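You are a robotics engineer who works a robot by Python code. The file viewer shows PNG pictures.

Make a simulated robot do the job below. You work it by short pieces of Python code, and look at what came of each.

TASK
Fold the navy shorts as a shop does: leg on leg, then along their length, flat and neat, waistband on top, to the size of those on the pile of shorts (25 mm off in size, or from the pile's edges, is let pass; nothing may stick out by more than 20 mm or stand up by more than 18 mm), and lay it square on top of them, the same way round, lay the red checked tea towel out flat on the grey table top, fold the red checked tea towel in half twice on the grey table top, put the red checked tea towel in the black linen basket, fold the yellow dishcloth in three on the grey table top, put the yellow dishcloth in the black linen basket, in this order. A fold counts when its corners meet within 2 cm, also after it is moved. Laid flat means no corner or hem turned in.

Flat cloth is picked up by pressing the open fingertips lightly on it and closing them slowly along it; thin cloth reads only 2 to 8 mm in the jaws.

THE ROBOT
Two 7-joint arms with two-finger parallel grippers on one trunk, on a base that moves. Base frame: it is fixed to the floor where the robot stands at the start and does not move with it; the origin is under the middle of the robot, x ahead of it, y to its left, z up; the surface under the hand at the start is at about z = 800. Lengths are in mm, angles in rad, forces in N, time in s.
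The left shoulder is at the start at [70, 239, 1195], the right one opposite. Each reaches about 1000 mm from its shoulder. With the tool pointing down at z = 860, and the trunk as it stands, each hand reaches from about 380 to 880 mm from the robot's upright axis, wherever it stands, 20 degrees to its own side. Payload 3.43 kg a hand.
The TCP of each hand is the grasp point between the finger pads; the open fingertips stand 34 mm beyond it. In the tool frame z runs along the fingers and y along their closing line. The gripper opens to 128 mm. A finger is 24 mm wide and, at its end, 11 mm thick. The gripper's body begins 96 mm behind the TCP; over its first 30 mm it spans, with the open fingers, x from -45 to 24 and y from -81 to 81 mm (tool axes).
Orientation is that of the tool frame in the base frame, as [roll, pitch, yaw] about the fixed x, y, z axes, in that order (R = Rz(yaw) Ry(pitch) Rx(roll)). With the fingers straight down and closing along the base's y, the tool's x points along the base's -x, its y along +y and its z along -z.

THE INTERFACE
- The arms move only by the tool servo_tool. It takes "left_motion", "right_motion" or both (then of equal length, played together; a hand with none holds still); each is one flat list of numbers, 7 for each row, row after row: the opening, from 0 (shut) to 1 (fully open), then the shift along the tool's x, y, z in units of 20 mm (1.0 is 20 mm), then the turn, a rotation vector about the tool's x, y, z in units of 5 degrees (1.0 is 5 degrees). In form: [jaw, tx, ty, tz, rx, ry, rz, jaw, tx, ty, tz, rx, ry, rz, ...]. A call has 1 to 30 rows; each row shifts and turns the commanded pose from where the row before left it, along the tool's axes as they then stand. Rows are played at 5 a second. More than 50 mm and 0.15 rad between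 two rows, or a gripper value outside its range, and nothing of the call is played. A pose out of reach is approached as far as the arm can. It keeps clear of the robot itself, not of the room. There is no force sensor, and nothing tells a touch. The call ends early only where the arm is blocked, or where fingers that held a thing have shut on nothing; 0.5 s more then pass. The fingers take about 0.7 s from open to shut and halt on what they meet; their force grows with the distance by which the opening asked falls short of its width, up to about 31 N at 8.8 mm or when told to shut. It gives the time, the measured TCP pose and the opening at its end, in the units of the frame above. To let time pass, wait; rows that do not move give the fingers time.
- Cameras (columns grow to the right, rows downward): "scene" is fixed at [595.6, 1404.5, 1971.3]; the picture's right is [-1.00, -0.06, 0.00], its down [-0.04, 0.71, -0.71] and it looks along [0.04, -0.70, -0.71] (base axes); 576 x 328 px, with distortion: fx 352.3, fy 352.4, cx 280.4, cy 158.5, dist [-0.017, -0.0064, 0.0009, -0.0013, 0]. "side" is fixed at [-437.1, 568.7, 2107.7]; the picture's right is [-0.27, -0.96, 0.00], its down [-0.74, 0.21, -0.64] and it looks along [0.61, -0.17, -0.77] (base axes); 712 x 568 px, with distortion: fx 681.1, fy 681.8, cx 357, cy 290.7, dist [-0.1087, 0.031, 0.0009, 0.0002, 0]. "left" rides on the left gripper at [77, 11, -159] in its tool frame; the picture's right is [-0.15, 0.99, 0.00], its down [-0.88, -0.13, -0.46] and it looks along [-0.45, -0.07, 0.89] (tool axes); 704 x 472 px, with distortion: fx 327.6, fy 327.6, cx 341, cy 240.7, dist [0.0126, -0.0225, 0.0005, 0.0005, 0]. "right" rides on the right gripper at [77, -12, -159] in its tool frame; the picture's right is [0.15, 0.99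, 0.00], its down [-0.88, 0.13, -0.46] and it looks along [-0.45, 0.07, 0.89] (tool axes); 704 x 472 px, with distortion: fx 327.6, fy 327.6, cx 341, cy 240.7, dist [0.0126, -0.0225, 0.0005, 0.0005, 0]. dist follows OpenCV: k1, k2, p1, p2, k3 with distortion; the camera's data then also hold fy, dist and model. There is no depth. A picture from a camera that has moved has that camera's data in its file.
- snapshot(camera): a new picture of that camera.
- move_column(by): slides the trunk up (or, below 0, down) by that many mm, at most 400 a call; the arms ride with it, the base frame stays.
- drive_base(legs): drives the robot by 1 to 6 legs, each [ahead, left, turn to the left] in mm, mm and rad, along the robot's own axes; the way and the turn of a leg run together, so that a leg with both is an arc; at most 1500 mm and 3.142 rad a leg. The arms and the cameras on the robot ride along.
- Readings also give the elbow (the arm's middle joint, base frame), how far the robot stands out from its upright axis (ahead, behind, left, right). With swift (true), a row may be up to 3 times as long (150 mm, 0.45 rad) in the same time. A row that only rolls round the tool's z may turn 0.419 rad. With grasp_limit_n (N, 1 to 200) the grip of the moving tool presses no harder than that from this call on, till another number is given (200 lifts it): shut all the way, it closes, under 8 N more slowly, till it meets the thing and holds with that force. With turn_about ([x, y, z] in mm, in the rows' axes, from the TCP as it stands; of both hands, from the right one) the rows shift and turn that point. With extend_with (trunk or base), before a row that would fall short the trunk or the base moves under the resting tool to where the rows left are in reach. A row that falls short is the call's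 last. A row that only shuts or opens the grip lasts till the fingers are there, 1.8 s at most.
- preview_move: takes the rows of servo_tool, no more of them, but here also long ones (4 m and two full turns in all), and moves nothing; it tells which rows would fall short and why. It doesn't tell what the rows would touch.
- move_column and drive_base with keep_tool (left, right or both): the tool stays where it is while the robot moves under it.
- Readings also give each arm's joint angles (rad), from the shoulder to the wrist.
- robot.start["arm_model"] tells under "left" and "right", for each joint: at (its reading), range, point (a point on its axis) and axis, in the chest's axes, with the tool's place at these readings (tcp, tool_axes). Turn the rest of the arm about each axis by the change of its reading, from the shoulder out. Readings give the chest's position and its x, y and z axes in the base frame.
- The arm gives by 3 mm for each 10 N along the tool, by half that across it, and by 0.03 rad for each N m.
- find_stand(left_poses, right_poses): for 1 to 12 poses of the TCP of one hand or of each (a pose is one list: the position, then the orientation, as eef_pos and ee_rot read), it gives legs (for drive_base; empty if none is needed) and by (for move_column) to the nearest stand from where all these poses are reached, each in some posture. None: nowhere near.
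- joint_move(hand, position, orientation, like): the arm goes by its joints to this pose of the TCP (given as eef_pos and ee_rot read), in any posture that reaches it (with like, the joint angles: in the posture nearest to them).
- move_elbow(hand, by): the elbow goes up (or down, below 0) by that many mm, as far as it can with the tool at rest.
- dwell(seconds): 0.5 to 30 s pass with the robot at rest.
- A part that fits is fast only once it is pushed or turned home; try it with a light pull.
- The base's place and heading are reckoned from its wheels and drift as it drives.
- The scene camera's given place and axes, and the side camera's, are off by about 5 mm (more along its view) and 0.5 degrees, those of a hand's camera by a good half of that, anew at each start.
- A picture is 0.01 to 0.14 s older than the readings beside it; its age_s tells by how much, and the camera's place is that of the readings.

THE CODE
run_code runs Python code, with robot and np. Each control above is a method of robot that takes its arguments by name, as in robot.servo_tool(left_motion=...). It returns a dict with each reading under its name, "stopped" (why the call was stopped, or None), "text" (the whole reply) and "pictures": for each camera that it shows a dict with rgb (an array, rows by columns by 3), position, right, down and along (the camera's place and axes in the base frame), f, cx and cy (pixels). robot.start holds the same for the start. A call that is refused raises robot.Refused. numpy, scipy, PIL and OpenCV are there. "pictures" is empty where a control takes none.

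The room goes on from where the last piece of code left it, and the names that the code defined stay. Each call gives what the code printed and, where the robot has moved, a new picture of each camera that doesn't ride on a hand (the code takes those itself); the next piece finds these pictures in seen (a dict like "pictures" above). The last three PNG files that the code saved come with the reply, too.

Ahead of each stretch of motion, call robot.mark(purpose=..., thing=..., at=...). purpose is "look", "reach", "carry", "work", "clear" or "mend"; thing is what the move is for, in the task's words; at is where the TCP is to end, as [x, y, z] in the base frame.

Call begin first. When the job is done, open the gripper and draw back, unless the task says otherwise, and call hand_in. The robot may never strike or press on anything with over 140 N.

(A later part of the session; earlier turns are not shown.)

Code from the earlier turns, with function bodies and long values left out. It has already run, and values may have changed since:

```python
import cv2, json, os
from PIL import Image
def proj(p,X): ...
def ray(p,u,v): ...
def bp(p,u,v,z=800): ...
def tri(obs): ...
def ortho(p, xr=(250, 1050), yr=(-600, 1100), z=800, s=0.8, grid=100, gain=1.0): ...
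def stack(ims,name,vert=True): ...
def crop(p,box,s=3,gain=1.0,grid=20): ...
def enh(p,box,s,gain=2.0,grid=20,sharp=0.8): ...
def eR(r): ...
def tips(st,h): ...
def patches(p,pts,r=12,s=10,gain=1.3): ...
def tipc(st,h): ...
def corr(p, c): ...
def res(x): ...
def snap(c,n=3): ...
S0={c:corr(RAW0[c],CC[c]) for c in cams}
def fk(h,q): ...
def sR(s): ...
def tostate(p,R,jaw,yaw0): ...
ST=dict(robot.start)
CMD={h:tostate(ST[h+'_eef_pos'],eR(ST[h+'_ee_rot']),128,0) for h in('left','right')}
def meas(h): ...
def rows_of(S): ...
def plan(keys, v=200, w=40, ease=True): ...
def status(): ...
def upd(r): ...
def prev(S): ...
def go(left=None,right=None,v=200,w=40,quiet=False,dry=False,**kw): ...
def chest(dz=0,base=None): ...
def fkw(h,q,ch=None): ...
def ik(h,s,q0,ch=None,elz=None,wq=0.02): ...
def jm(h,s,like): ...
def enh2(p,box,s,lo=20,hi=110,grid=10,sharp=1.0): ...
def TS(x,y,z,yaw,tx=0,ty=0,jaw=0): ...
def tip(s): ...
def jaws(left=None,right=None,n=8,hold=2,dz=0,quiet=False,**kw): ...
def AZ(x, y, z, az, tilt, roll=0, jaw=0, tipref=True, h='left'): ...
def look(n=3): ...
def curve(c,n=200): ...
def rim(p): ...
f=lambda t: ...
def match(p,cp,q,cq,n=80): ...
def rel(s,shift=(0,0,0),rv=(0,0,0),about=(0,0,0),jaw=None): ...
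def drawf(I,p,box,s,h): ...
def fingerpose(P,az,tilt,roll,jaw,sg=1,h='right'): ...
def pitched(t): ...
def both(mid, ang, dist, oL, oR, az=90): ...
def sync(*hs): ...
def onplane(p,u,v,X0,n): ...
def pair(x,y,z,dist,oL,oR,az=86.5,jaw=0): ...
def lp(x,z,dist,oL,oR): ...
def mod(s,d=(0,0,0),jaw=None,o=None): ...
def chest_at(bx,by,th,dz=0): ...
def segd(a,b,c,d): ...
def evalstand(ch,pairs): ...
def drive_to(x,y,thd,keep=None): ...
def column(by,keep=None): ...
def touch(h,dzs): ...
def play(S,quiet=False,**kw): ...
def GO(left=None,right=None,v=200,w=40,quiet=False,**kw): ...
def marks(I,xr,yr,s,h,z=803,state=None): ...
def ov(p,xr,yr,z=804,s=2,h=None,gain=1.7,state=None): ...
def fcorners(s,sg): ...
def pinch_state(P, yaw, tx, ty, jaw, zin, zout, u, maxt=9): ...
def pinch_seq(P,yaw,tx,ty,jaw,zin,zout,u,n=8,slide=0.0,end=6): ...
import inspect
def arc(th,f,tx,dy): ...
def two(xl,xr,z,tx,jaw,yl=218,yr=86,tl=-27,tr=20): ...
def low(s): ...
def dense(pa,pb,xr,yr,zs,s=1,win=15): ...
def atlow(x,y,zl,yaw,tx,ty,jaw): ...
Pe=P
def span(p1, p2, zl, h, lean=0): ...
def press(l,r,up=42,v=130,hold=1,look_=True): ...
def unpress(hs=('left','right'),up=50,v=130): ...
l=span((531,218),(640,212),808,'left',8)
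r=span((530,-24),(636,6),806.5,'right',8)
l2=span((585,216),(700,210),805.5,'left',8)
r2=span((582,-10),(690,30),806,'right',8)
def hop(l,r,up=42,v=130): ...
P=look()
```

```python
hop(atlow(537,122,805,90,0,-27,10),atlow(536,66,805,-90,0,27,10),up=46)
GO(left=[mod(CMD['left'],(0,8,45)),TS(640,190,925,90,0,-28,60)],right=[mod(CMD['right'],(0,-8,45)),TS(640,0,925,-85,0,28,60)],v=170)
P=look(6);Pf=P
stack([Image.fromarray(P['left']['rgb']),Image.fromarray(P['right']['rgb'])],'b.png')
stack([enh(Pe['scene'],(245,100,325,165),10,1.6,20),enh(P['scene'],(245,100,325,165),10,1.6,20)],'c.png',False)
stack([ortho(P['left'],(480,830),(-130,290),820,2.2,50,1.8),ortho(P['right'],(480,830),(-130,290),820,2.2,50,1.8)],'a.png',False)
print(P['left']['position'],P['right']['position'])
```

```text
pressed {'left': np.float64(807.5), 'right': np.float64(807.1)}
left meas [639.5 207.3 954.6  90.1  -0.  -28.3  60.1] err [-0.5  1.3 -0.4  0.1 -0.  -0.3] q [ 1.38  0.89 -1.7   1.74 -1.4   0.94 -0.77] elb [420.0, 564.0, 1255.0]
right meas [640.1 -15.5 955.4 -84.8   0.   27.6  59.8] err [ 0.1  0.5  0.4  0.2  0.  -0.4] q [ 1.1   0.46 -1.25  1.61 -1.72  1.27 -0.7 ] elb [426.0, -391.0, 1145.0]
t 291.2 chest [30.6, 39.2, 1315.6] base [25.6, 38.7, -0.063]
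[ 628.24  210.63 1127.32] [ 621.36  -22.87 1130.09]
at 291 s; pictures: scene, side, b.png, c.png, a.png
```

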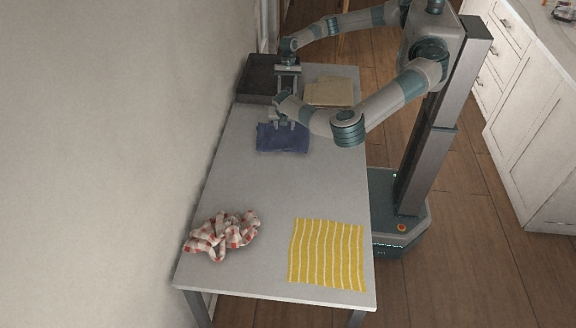

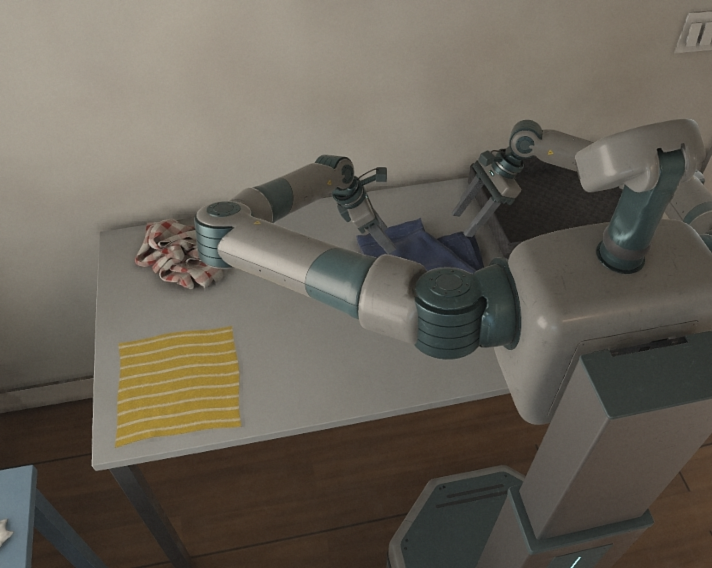

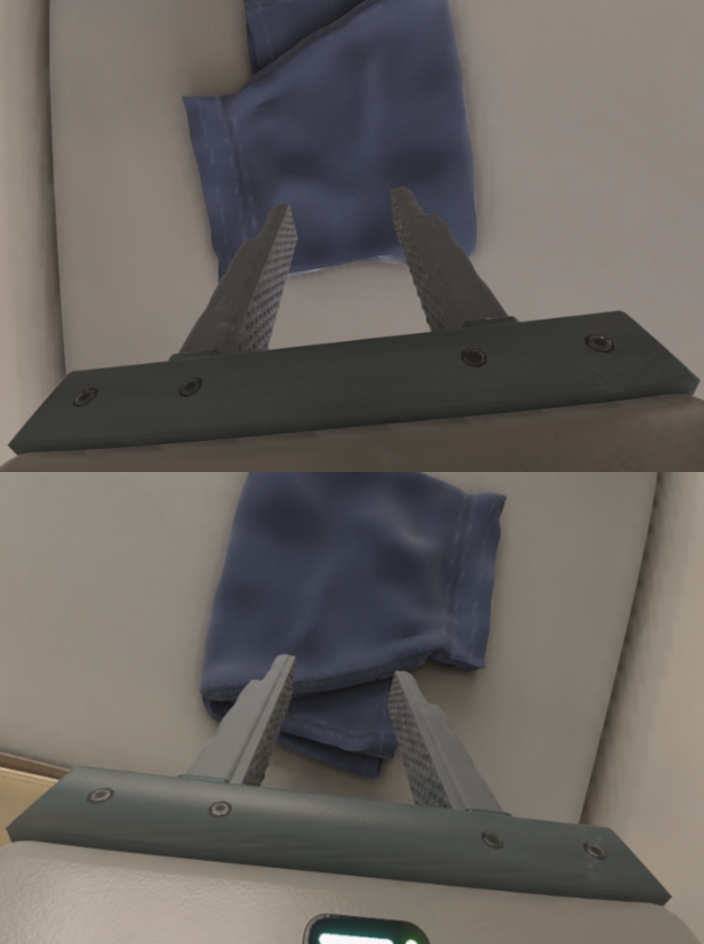

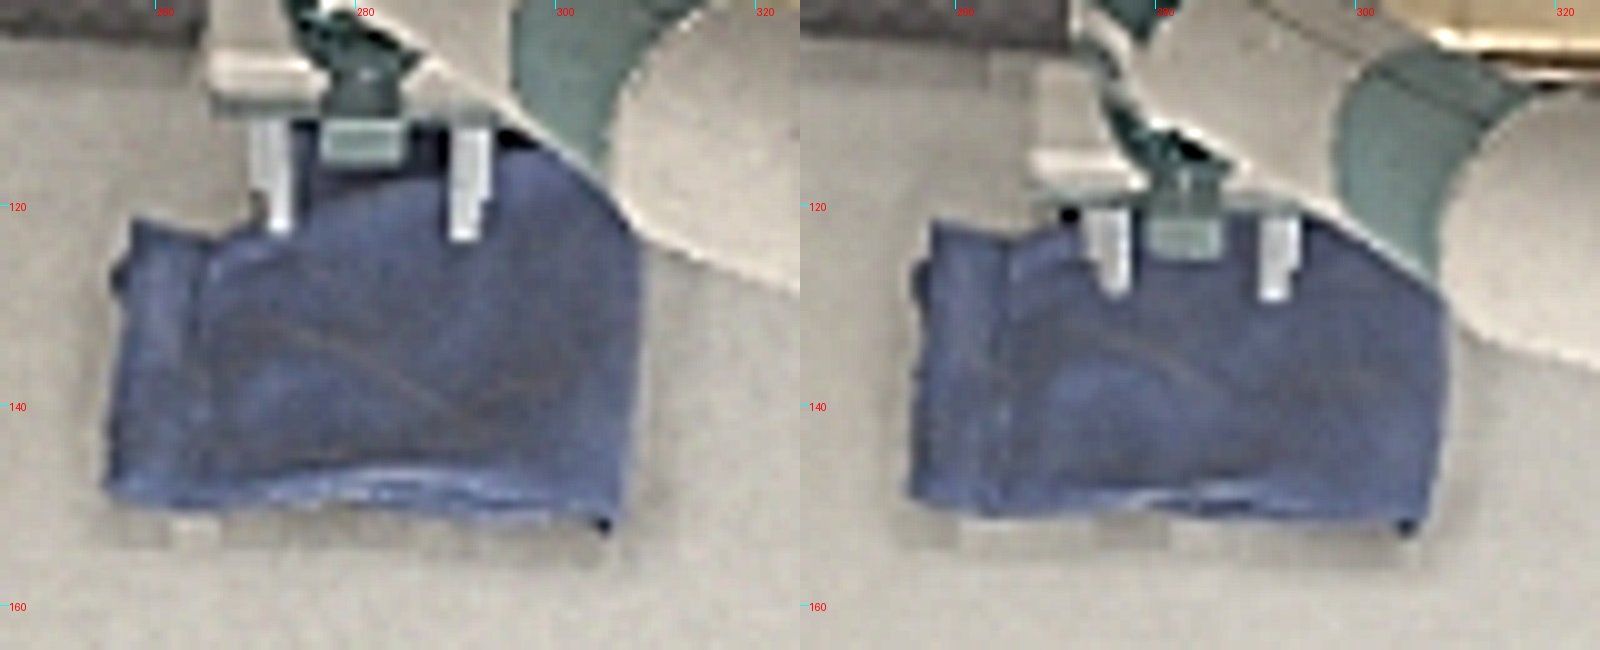

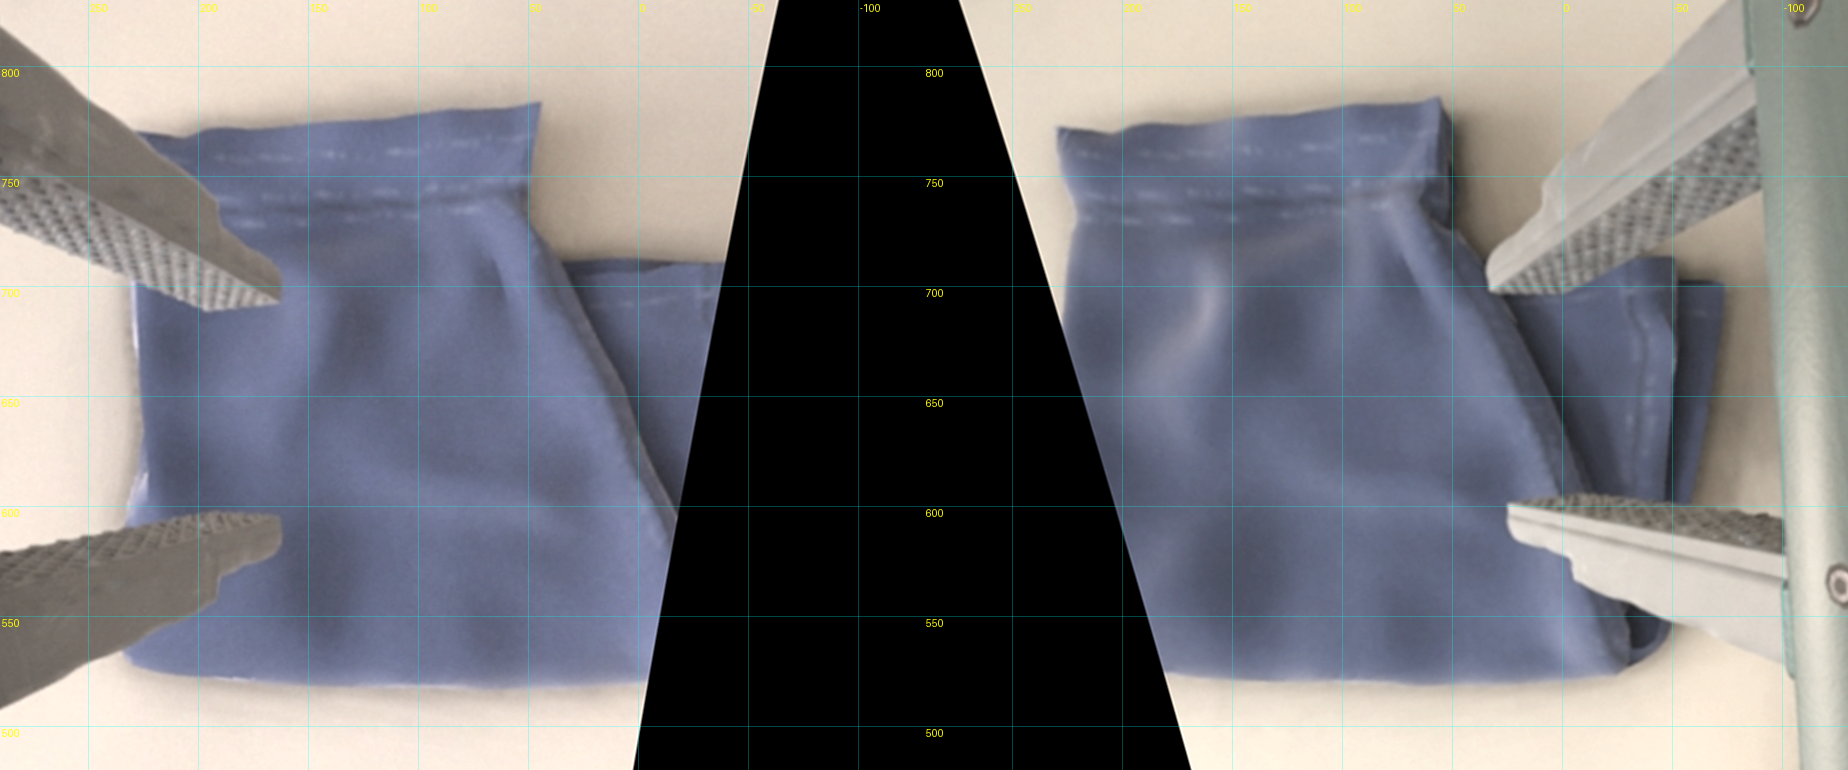

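```python
La,Ra=snap('left',12),snap('right',12)
def orth_f(p,xr,yr,z,s=1):
    xs=np.arange(xr[1],xr[0],-1/s); ys=np.arange(yr[1],yr[0],-1/s)
    X,Y=np.meshgrid(xs,ys,indexing='ij')
    uv=proj(p,np.stack([X,Y,np.full_like(X,z,dtype=float)],-1)).astype(np.float32)
    return cv2.remap(p['rgb'].astype(np.float32),uv[...,0],uv[...,1],cv2.INTER_LINEAR)
def dense2(pa,pb,xr,yr,zs,s1=1.0,s2=4,win=12,maskf=None):
    C=[];G=lambda x,s:cv2.GaussianBlur(x,(0,0),s)
    for z in zs:
        A=orth_f(pa,xr,yr,z);B=orth_f(pb,xr,yr,z)
        mk=lambda A:cv2.erode(((A[...,2]>1.22*A[...,0])&(A[...,2]>25)).astype(np.uint8),np.ones((5,5))).astype(np.float32)
        ma,mb=mk(A),mk(B);m=ma*mb
        f=lambda A:(G(np.log(A.sum(2)+1)*m,s1)/(G(m,s1)+1e-3)-G(np.log(A.sum(2)+1)*m,s2)/(G(m,s2)+1e-3))*m
        a,b=f(A),f(B)
        C.append(G(a*b,win)/np.sqrt(G(a*a,win)*G(b*b,win)+1e-12)*(G(m,win)>.35))
    return np.array(C)
def showZ(C,zs,xr,yr,th=.3,st=20):
    Z=np.array(zs)[C.argmax(0)];M=C.max(0)
    for x in range(xr[1]-10,xr[0],-st): print(x,' '.join('%4s'%(int(Z[xr[1]-x,yr[1]-y]-801) if M[xr[1]-x,yr[1]-y]>th else '.') for y in range(yr[1]-10,yr[0],-st)))
    print('   ',' '.join('%4d'%y for y in range(yr[1]-10,yr[0],-st)))
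zs=np.arange(802,856,1.0);xr=(510,790);yr=(-40,240)
C=dense2(La,Ra,xr,yr,zs,0.8,3,12);showZ(C,zs,xr,yr,.25)
C2=dense2(La,Ra,xr,yr,zs,3,14,16);showZ(C2,zs,xr,yr,.6)
print(La['rgb'].dtype)
```

```text
780    .    .    .    .    .    .    .   20    .    .    .    .    .    .
760    .    .   16   18   16   24   41   28   30    .    .    .    .    .
740    .    .   41   36   42   49   44   44   51    .    .    .    .    .
720    .    .    .   48   42   45   44   27   26    .    .    .    .    .
700    .    .    .    .   16   30   24   26   26   26    .    .   19   19
680    .   18   18   45   32   32   23   25   25   24   23    .    7   18
660    .   20   21   29   33   33   21   21   18   22   25    .    5   16
640    .   20   21   26   26   20   18   17   17   21   24   23    .   11
620    .   20   19   18   18   18   18   18   19   21   22   23    .    .
600    .    .   19   18   18   18   18   22   21   20   18    .    .    .
580    .    .    .   27   28   19   17   18   19   18   18   23    .    .
560    .    .    .   41   25   22   18   23   20   20   21   30    .    .
540    .    .   12   27   24   23   24   24   23   22   22   21    .    .
520    .    .    .    1    8    6   12   17   17   15   14    4    .    .
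     230  210  190  170  150  130  110   90   70   50   30   10  -10  -30
780    .    .    .    .    7   16   21   23    3    .    .    .    .    .
760    .    .    .   18   19   20   23   27   30    .    .    .    .    .
740    .    .    .   17   17   18   20   25    .    .    .    .    .    .
720    .    .    .   25   21   21   24   27   28    .    .    .    .    .
700    .    .    .    .   20   27   26   26   26   26    .    .   17   18
680    .   18   20    .   29   27   25   25   25   24   23   18   14   17
660    .   19   20   26   28   27   23   23   23   22   22   22   20   15
640    .   19   20   23   24   24   20   19   20   21   22   22   12   12
620    .   18   20   20   20   18   15   16   20   21   21   22    .    .
600    .    3   19   20   18   16   15   17   19   21   21    .    .    .
580    .    .    .   24   21   18   18   19   19   19   21   22    .    .
560    .    .    .   26   23   20   20   21   20   19   21   23    .    .
540    .    .    9   25   23   21   21   21   21   21   21   21    .    .
520    .    .    .    8   16   20   22   22   22   21   20    .    .    .
     230  210  190  170  150  130  110   90   70   50   30   10  -10  -30
uint8
at 291 s; pictures: none, as the robot has not moved
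```

```python
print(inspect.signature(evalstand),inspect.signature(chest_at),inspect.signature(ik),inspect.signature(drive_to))
print(ST.keys() if isinstance(ST,dict) else type(ST))
print([ (k,ST[k]) for k in ST if 'stand' in k or 'base' in k or 'robot' in k or 'trunk' in k])
def pr(x,z,tx,yl=-172,yr=-352,lean=7,jaw=0): return (TS(x+3,yl,z,88,tx,-lean,jaw),TS(x-3,yr,z,-92,tx,lean,jaw))
seq=[pr(580,1110,5),pr(560,1040,12),pr(440,970,28),pr(370,900,38),pr(335,845,40),pr(290,850,35,jaw=40),pr(300,835,0,jaw=90),pr(520,835,0,jaw=90)]
for st in [(-130,39,-3.6,120),(-150,-100,-3.6,120),(-150,-260,-3.6,120),(-200,-260,-3.6,120),(-130,-200,-3.6,120)]:
    print(st); print(evalstand(chest_at(*st),seq))
```

```text
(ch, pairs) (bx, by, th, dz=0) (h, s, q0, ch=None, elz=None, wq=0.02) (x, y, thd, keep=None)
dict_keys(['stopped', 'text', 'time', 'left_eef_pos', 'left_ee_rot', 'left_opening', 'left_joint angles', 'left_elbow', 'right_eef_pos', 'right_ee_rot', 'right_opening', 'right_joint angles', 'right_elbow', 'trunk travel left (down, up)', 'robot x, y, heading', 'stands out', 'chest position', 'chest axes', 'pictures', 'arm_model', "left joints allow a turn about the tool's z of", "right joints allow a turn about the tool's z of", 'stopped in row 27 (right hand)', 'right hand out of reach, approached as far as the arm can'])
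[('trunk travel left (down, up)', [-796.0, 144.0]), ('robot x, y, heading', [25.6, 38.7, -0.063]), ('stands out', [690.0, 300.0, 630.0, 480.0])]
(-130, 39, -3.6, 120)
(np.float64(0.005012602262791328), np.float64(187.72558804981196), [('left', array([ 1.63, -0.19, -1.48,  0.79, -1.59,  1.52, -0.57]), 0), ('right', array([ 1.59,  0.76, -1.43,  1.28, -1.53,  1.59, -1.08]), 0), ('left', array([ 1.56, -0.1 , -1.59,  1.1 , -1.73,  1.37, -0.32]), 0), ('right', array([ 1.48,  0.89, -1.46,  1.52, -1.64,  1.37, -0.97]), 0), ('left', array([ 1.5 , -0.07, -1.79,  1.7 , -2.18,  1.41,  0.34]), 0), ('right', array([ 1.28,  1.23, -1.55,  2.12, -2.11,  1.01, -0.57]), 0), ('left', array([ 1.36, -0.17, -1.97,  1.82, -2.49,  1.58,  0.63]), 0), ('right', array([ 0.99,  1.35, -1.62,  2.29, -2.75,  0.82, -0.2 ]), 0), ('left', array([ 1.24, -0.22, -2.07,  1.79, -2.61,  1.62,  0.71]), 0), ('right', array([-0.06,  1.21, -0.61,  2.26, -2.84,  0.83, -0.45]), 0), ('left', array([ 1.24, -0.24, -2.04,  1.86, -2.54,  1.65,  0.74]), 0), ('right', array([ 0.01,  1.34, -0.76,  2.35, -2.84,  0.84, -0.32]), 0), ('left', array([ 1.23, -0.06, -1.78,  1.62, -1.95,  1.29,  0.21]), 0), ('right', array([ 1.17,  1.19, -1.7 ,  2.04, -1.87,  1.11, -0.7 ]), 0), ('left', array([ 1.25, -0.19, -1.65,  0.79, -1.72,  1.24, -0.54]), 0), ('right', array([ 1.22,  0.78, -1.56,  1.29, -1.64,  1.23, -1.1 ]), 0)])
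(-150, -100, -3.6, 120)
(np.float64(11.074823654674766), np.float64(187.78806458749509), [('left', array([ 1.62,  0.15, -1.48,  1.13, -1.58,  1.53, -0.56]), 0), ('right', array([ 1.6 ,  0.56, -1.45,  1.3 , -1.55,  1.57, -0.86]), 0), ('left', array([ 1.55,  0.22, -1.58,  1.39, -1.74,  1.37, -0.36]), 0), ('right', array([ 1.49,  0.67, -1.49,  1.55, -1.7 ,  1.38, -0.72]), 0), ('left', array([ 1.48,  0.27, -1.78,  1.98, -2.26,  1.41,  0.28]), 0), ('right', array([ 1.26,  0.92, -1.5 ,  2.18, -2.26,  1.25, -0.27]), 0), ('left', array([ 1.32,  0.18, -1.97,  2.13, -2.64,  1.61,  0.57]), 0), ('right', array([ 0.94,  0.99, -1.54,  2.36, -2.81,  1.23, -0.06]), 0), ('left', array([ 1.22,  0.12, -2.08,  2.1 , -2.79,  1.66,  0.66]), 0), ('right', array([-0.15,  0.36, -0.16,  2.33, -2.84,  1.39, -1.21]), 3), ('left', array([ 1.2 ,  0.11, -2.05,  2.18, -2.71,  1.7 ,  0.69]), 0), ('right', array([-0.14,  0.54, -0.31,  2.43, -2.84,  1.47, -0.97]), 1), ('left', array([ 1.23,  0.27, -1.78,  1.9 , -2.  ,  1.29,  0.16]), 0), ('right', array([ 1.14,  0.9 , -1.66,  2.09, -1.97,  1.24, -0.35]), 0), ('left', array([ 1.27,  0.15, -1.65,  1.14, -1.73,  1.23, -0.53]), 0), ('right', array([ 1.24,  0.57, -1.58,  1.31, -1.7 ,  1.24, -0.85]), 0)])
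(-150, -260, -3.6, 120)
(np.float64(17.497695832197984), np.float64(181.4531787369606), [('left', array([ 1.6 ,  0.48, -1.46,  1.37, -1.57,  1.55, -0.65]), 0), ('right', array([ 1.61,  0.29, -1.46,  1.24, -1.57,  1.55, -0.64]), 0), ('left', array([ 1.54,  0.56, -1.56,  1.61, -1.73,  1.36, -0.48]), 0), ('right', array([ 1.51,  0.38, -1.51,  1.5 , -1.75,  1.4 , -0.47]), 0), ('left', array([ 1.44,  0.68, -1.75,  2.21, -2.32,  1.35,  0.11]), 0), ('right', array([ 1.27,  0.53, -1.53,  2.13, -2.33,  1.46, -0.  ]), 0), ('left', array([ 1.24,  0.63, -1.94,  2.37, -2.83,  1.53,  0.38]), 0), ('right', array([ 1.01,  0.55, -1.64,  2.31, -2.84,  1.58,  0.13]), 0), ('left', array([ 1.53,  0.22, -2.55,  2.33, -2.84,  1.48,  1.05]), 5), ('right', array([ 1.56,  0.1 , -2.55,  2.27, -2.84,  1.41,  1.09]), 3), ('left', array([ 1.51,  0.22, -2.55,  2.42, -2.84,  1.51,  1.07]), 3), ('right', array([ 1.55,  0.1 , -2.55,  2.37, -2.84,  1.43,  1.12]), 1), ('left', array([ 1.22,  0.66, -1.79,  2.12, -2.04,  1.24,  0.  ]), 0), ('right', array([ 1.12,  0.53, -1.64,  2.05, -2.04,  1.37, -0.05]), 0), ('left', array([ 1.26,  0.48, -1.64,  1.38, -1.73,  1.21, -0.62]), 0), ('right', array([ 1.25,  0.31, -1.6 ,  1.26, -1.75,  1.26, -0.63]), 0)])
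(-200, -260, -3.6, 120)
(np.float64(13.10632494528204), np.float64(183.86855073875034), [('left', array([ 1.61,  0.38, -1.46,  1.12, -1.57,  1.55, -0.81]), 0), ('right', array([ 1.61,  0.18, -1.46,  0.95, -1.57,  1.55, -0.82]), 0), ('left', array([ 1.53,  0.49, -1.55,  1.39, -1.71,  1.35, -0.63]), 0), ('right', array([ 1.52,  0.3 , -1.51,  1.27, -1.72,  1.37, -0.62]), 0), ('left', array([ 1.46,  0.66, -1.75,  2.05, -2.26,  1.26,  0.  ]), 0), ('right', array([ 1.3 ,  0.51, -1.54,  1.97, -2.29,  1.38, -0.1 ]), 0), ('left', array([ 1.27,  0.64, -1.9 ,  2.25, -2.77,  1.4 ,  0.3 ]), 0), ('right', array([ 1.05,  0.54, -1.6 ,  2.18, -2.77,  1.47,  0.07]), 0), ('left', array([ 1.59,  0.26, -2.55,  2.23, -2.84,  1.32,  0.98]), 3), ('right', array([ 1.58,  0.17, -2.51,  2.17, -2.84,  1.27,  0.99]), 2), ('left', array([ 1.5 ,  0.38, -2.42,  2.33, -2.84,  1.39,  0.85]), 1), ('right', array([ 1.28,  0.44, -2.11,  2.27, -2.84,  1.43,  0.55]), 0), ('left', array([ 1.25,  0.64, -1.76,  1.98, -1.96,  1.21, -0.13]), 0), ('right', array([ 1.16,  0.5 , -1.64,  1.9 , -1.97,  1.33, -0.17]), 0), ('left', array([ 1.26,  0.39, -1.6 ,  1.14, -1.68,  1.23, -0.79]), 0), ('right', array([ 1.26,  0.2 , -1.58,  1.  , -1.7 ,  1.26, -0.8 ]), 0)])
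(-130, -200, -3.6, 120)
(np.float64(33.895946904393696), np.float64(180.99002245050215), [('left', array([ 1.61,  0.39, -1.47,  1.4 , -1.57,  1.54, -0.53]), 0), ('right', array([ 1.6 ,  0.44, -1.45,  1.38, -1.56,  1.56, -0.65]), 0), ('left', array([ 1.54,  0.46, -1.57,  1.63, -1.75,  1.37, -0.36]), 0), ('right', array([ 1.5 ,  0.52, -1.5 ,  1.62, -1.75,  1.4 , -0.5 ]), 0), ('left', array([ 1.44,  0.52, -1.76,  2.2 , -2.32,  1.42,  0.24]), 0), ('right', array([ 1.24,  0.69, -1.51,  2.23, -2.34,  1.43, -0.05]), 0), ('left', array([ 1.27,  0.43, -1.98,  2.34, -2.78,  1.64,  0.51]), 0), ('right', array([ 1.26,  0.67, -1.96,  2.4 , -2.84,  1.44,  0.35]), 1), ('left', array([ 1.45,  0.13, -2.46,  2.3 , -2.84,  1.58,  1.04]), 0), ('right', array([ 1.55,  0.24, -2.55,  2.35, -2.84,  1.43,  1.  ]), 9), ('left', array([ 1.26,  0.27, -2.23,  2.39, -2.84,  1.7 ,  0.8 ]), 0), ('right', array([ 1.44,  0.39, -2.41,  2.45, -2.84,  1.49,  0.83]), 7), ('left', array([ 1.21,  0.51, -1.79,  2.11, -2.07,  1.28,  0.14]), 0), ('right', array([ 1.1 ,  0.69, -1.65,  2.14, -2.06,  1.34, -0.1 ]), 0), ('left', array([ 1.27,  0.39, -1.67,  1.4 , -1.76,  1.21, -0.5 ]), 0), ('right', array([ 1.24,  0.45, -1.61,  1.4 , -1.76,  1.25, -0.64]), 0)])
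at 291 s; pictures: none, as the robot has not moved
```

```python
seq=[pr(580,1110,5),pr(560,1040,10),pr(440,970,20),pr(370,900,24),pr(335,845,24),pr(290,850,18,jaw=40),pr(300,835,0,jaw=90),pr(520,835,0,jaw=90)]
for st in [(25,39,-3.6,120),(-60,39,-3.6,120),(-60,-60,-3.6,120),(-100,-60,-3.6,120),(-100,-150,-3.6,120),(-100,-250,-3.6,120)]:
    e=evalstand(chest_at(*st),seq);Q=np.array([q for _,q,_ in e[2]]);print(st,round(e[0],1),round(e[1]),'maxq4',Q[:,3].max(),'minq5',Q[:,4].min(),'minq2',Q[:,1].min(),'maxq2',Q[:,1].max())
stack([ortho(seen_corr if False else Pf['scene'],(230,620),(-470,-80),829,2.2,50,1.3),ortho(S0['scene'],(230,620),(-470,-80),829,2.2,50,1.3)],'a.png',False)
```

```text
(25, 39, -3.6, 120) 17.5 188 maxq4 2.49 minq5 -2.84 minq2 -0.32 maxq2 1.6
(-60, 39, -3.6, 120) 0.0 188 maxq4 2.41 minq5 -2.63 minq2 -0.2 maxq2 1.45
(-60, -60, -3.6, 120) 13.5 188 maxq4 2.49 minq5 -2.74 minq2 0.02 maxq2 1.16
(-100, -60, -3.6, 120) 0.0 188 maxq4 2.44 minq5 -2.64 minq2 0.07 maxq2 1.15
(-100, -150, -3.6, 120) 0.0 188 maxq4 2.47 minq5 -2.69 minq2 0.29 maxq2 0.88
(-100, -250, -3.6, 120) 0.0 188 maxq4 2.45 minq5 -2.69 minq2 0.39 maxq2 0.66
at 291 s; pictures: a.png
```

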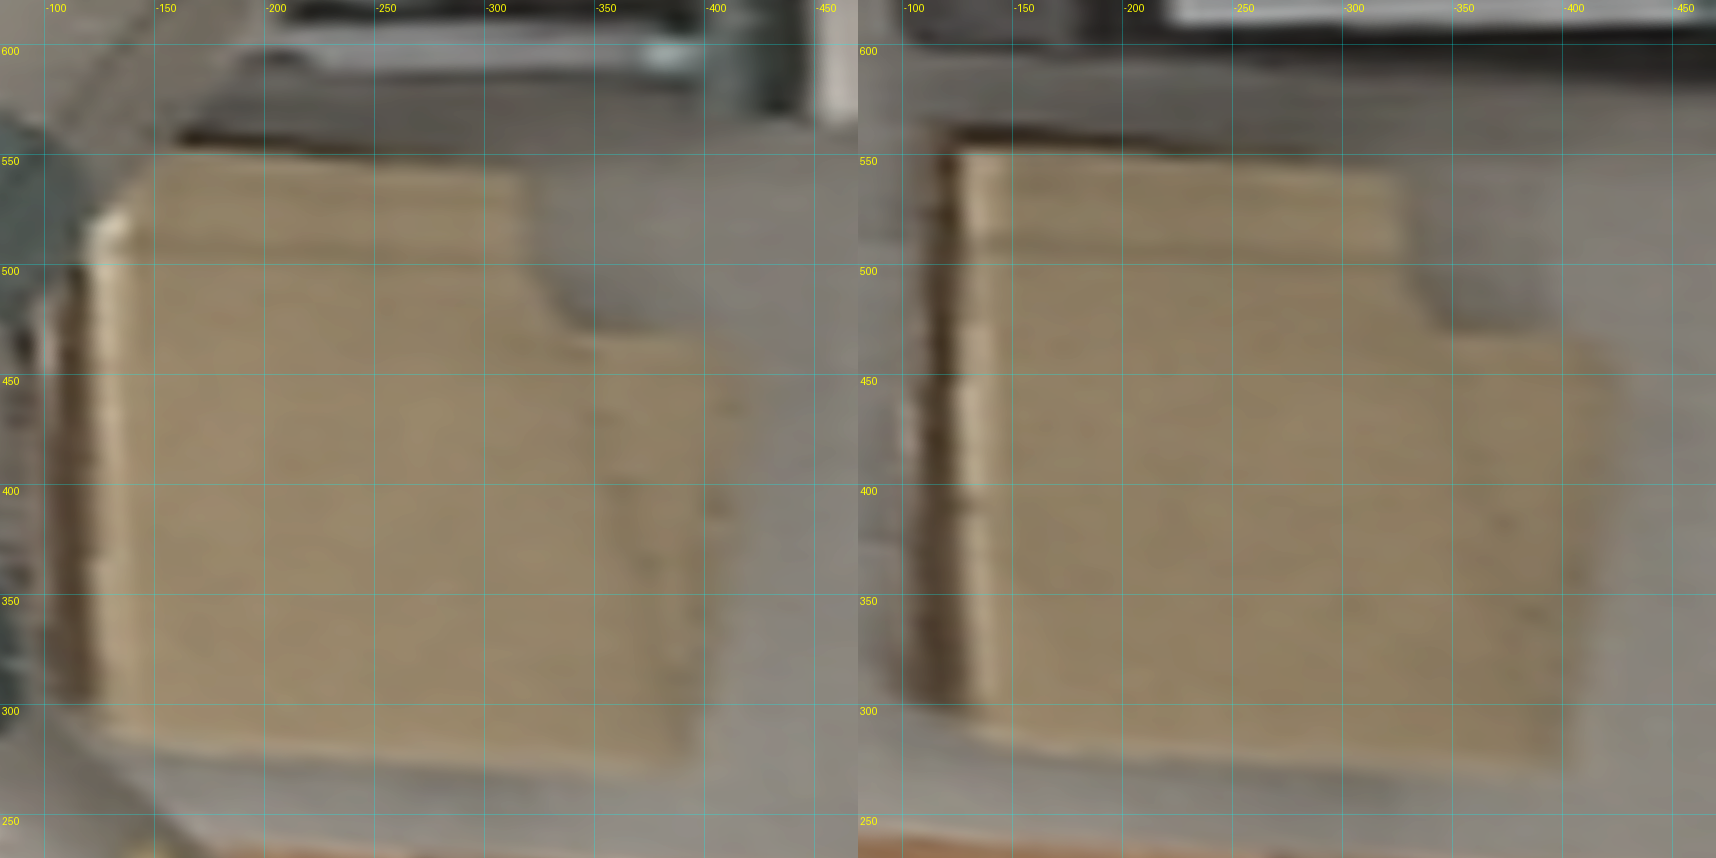

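```python
robot.mark(purpose="reach",thing="navy shorts",at=[540,194,838])
r=robot.drive_base(legs=[[-105,0,0]]);upd(r);sync('left','right');print(r['stopped'])
ux=np.array([1.,0])
PL=pinch_seq((570,190),89,0,-7,60,805,799.5,ux,n=7);PR=pinch_seq((577,8),-90,0,7,68,804.5,799.5,ux,n=7)
GO(left=[mod(PL[0],(0,0,45))],right=[mod(PR[0],(0,0,45))],v=130)
P=look()
stack([Image.fromarray(P['left']['rgb']),Image.fromarray(P['right']['rgb'])],'b.png')
stack([ov(P['left'],(470,700),(60,290),815,3,'left',1.8,state=PL[0]),ov(P['right'],(470,700),(-100,130),815,3,'right',1.8,state=PR[0])],'a.png',False)
```

```text
None
left meas [535.6 194.1 883.7  89.    4.4  -7.   60.1] err [-0.5 -0.4  0.9 -0.   0.2  0. ] q [ 1.4   0.68 -1.86  1.75 -1.82  1.07 -0.38] elb [369.0, 501.0, 1246.0]
right meas [538.8   4.6 883.9 -89.9   3.6   6.8  66.6] err [-0.7  0.6  1.4  0.1  0.1 -0.2] q [ 1.14  0.3  -1.44  1.52 -2.    1.4  -0.43] elb [351.0, -317.0, 1143.0]
t 294.6 chest [-72.4, 46.5, 1315.6] base [-79.6, 42.1, -0.064]
at 295 s; pictures: scene, side, b.png, a.png
```

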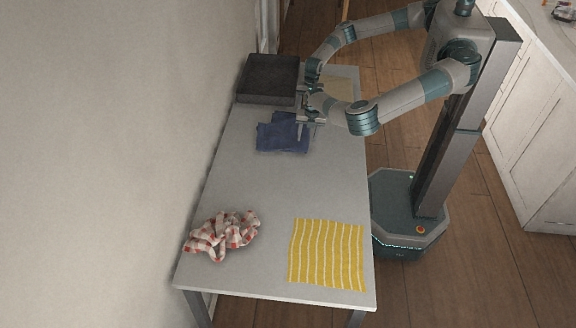

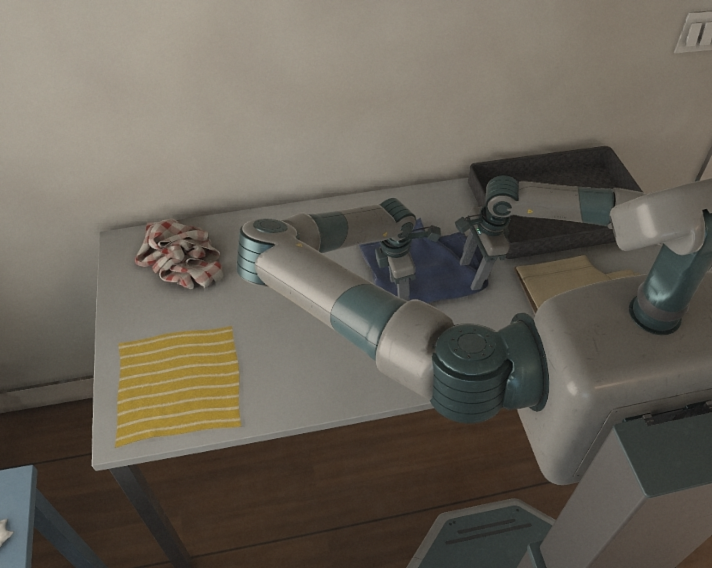

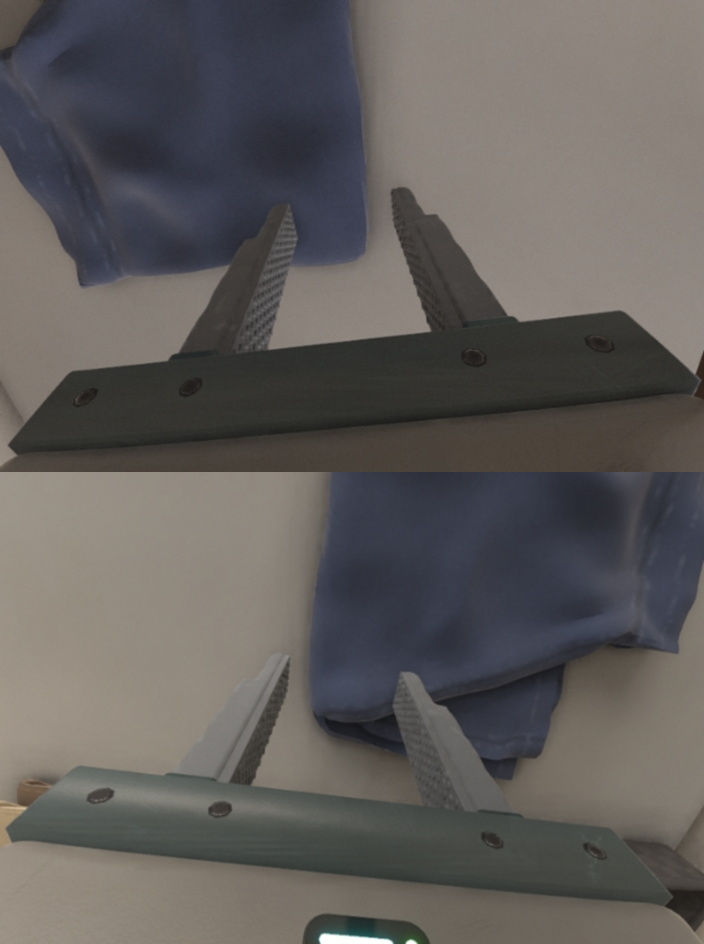

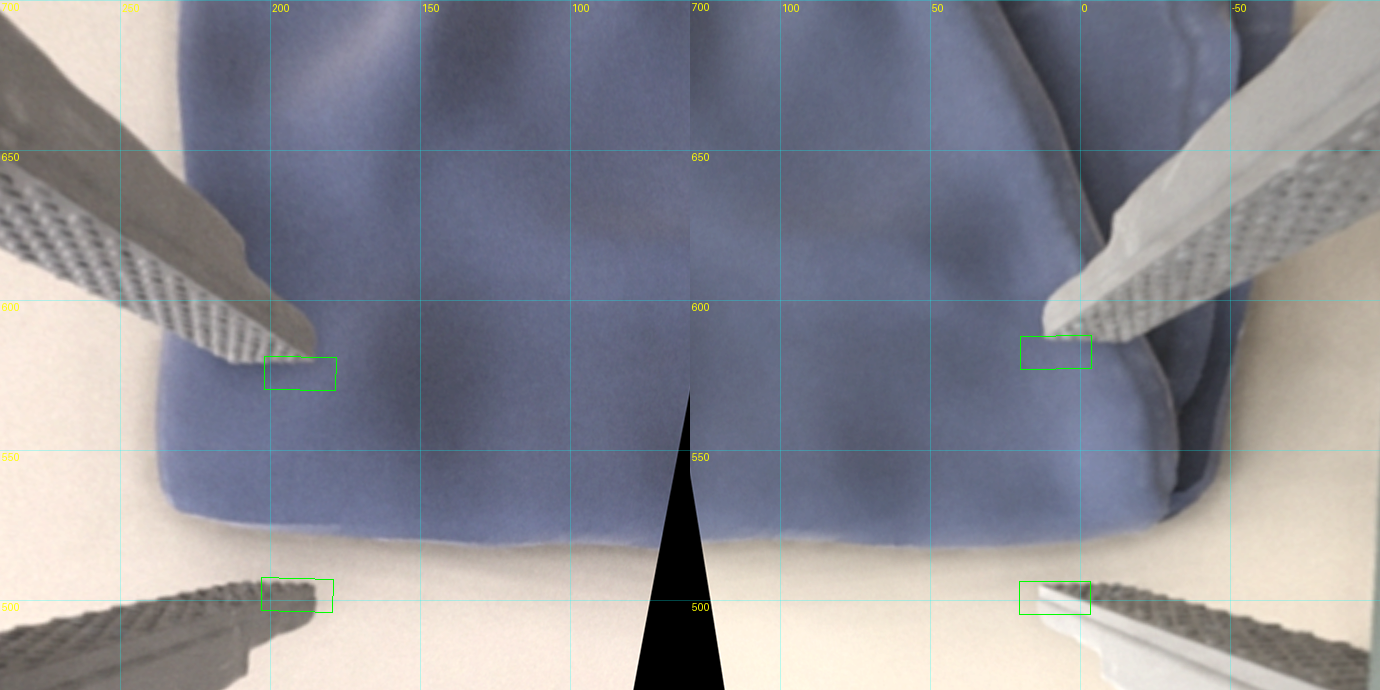

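```python
PL=pinch_seq((576,190),89,0,-7,62,805.5,799.8,ux,n=7);PR=pinch_seq((586,10),-90,0,7,74,805,799.8,ux,n=7)
GO(left=[PL[0]],right=[PR[0]],v=70)
play({'left':np.array(PL),'right':np.array(PR)})
P=look()
stack([Image.fromarray(P['left']['rgb']),Image.fromarray(P['right']['rgb'])],'b.png')
stack([enh(P['scene'],(245,90,345,165),9,1.6,20),enh(P['side'],(350,210,510,320),6,1.8,20)],'c.png')
print(tip(meas('left')),tip(meas('right')))
```

```text
left meas [540.4 194.3 841.8  89.    4.8  -7.   60.1] err [-0.7 -0.3  3.6 -0.   0.6  0. ] q [ 1.34  0.64 -1.89  1.67 -1.86  1.   -0.4 ] elb [370.1, 490.0, 1224.0]
right meas [544.3   6.7 840.8 -89.8   3.7   6.7  73.4] err [-1.3  0.7  2.9  0.2  0.3 -0.3] q [ 1.09  0.27 -1.47  1.42 -2.03  1.34 -0.48] elb [346.0, -304.0, 1124.0]
t 296.0 chest [-74.1, 46.3, 1316.0] base [-79.6, 42.1, -0.064]
left meas [565.3 193.  843.9  88.9   9.3  -7.5  10.4] err [-1.  -1.2  5.6 -0.1  0.3 -0.5] q [ 1.34  0.64 -1.88  1.64 -1.93  0.96 -0.38] elb [371.0, 487.0, 1222.0]
right meas [574.8   7.2 843.3 -89.7   9.3   7.5  10.8] err [-1.4  1.3  5.3  0.3  0.3  0.5] q [ 1.1   0.26 -1.47  1.39 -2.1   1.27 -0.49] elb [348.0, -301.0, 1126.0]
t 298.2 chest [-75.6, 46.1, 1315.8] base [-79.6, 42.1, -0.064]
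[570.78 188.59 810.64] [580.3   11.6  810.04]
at 298 s; pictures: scene, side, b.png, c.png
```

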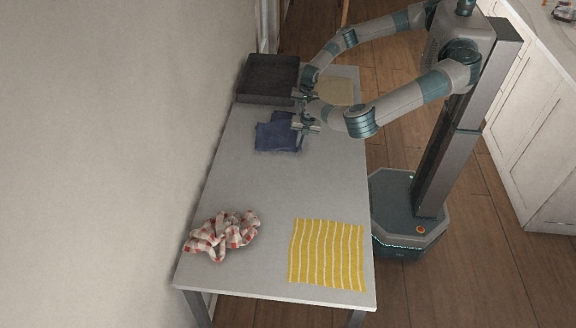

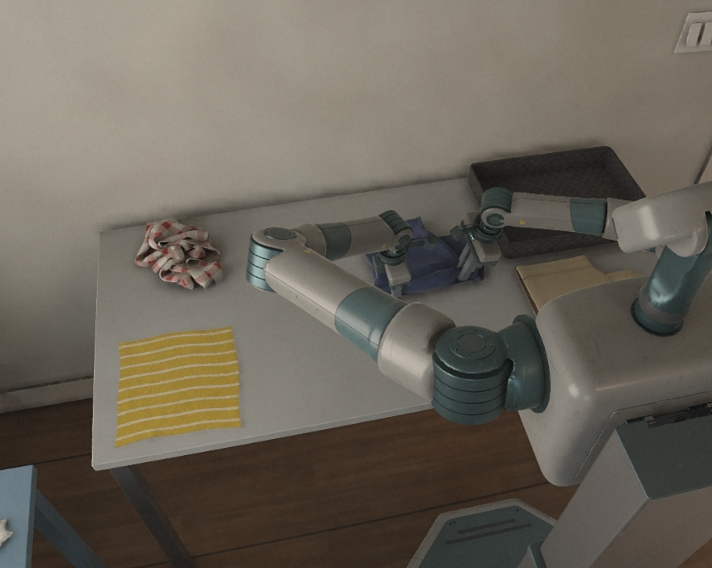

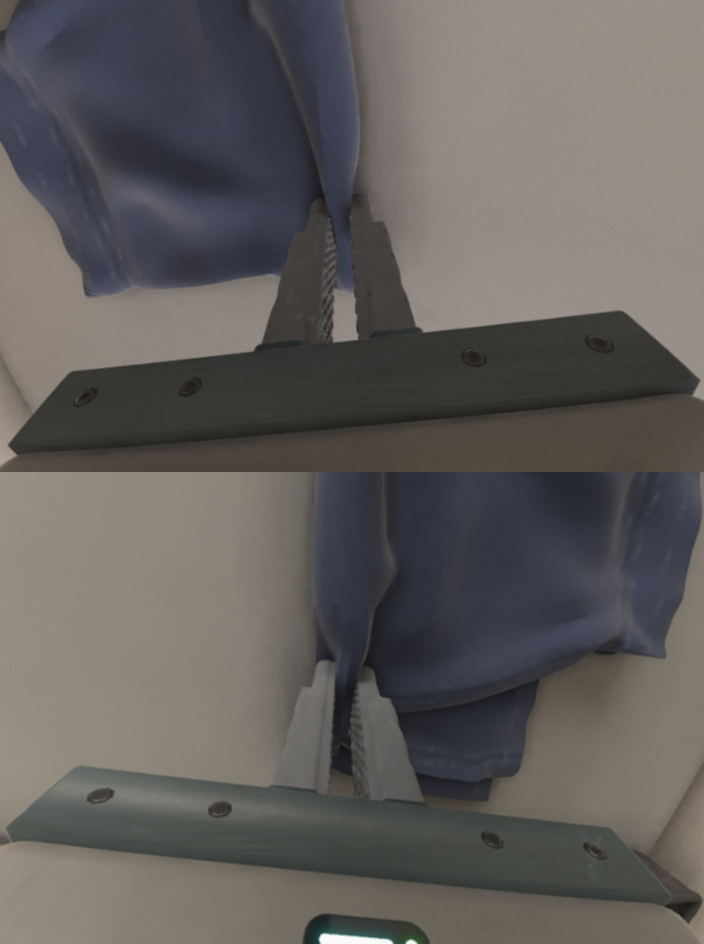

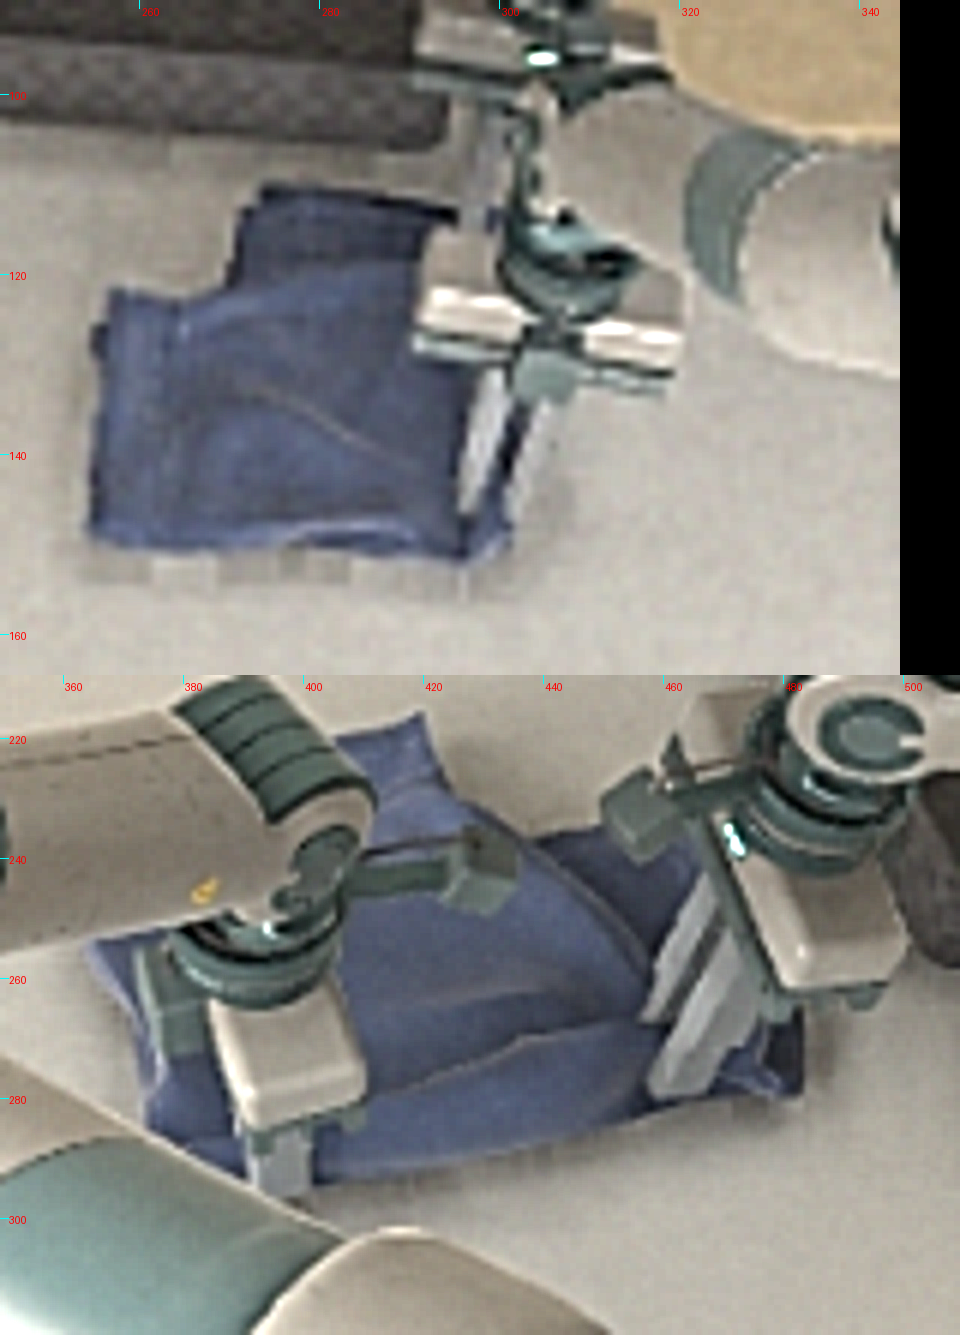

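```python
def pk(x,y,z,tx,rot=-2.0,jaw=0,lean=7):
    a=np.radians(rot);Rm=np.array([[np.cos(a),-np.sin(a)],[np.sin(a),np.cos(a)]])
    l=Rm@[-4.75,89.5];r=Rm@[4.75,-89.5]
    return TS(x+l[0],y+l[1],z,89+rot,tx,-lean,jaw),TS(x+r[0],y+r[1],z,-90+rot,tx,lean,jaw)
robot.mark(purpose="carry",thing="navy shorts",at=[330,-255,870])
K=[pk(580,100,850,7,0),pk(595,100,940,3,0),pk(595,98,1040,0,0),pk(580,70,1100,0,-.3),pk(565,-60,1118,0,-1),pk(562,-200,1116,1,-2),pk(562,-255,1100,2,-2)]
GO(left=[k[0] for k in K],right=[k[1] for k in K],v=170)
P=look()
stack([Image.fromarray(P['left']['rgb']),Image.fromarray(P['right']['rgb'])],'b.png')
stack([enh(P['scene'],(250,20,380,130),7,1.6,20),enh(P['side'],(480,110,680,320),4.5,1.8,20)],'c.png')
stack([ortho(P['left'],(230,640),(-470,-80),829,2.2,50,1.3),ortho(P['right'],(230,640),(-470,-80),829,2.2,50,1.3)],'a.png',False)
```

```text
left meas [ 558.  -161.9 1134.2   86.9    2.    -6.7    9. ] err [-1.2 -0.7  0.5 -0.1 -0.   0.3] q [ 1.73 -0.09 -1.67  1.15 -1.39  1.4  -0.33] elb [421.0, 184.0, 1380.0]
right meas [ 561.3 -349.1 1134.6  -91.9    1.8    6.9    9.4] err [-1.1 -0.3  0.9  0.1 -0.2 -0.1] q [ 1.46  0.87 -1.23  1.53 -1.57  1.72 -0.95] elb [254.0, -524.0, 1293.0]
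t 303.6 chest [-71.9, 42.9, 1315.8] base [-79.6, 42.0, -0.064]
at 304 s; pictures: scene, side, b.png, c.png, a.png
```

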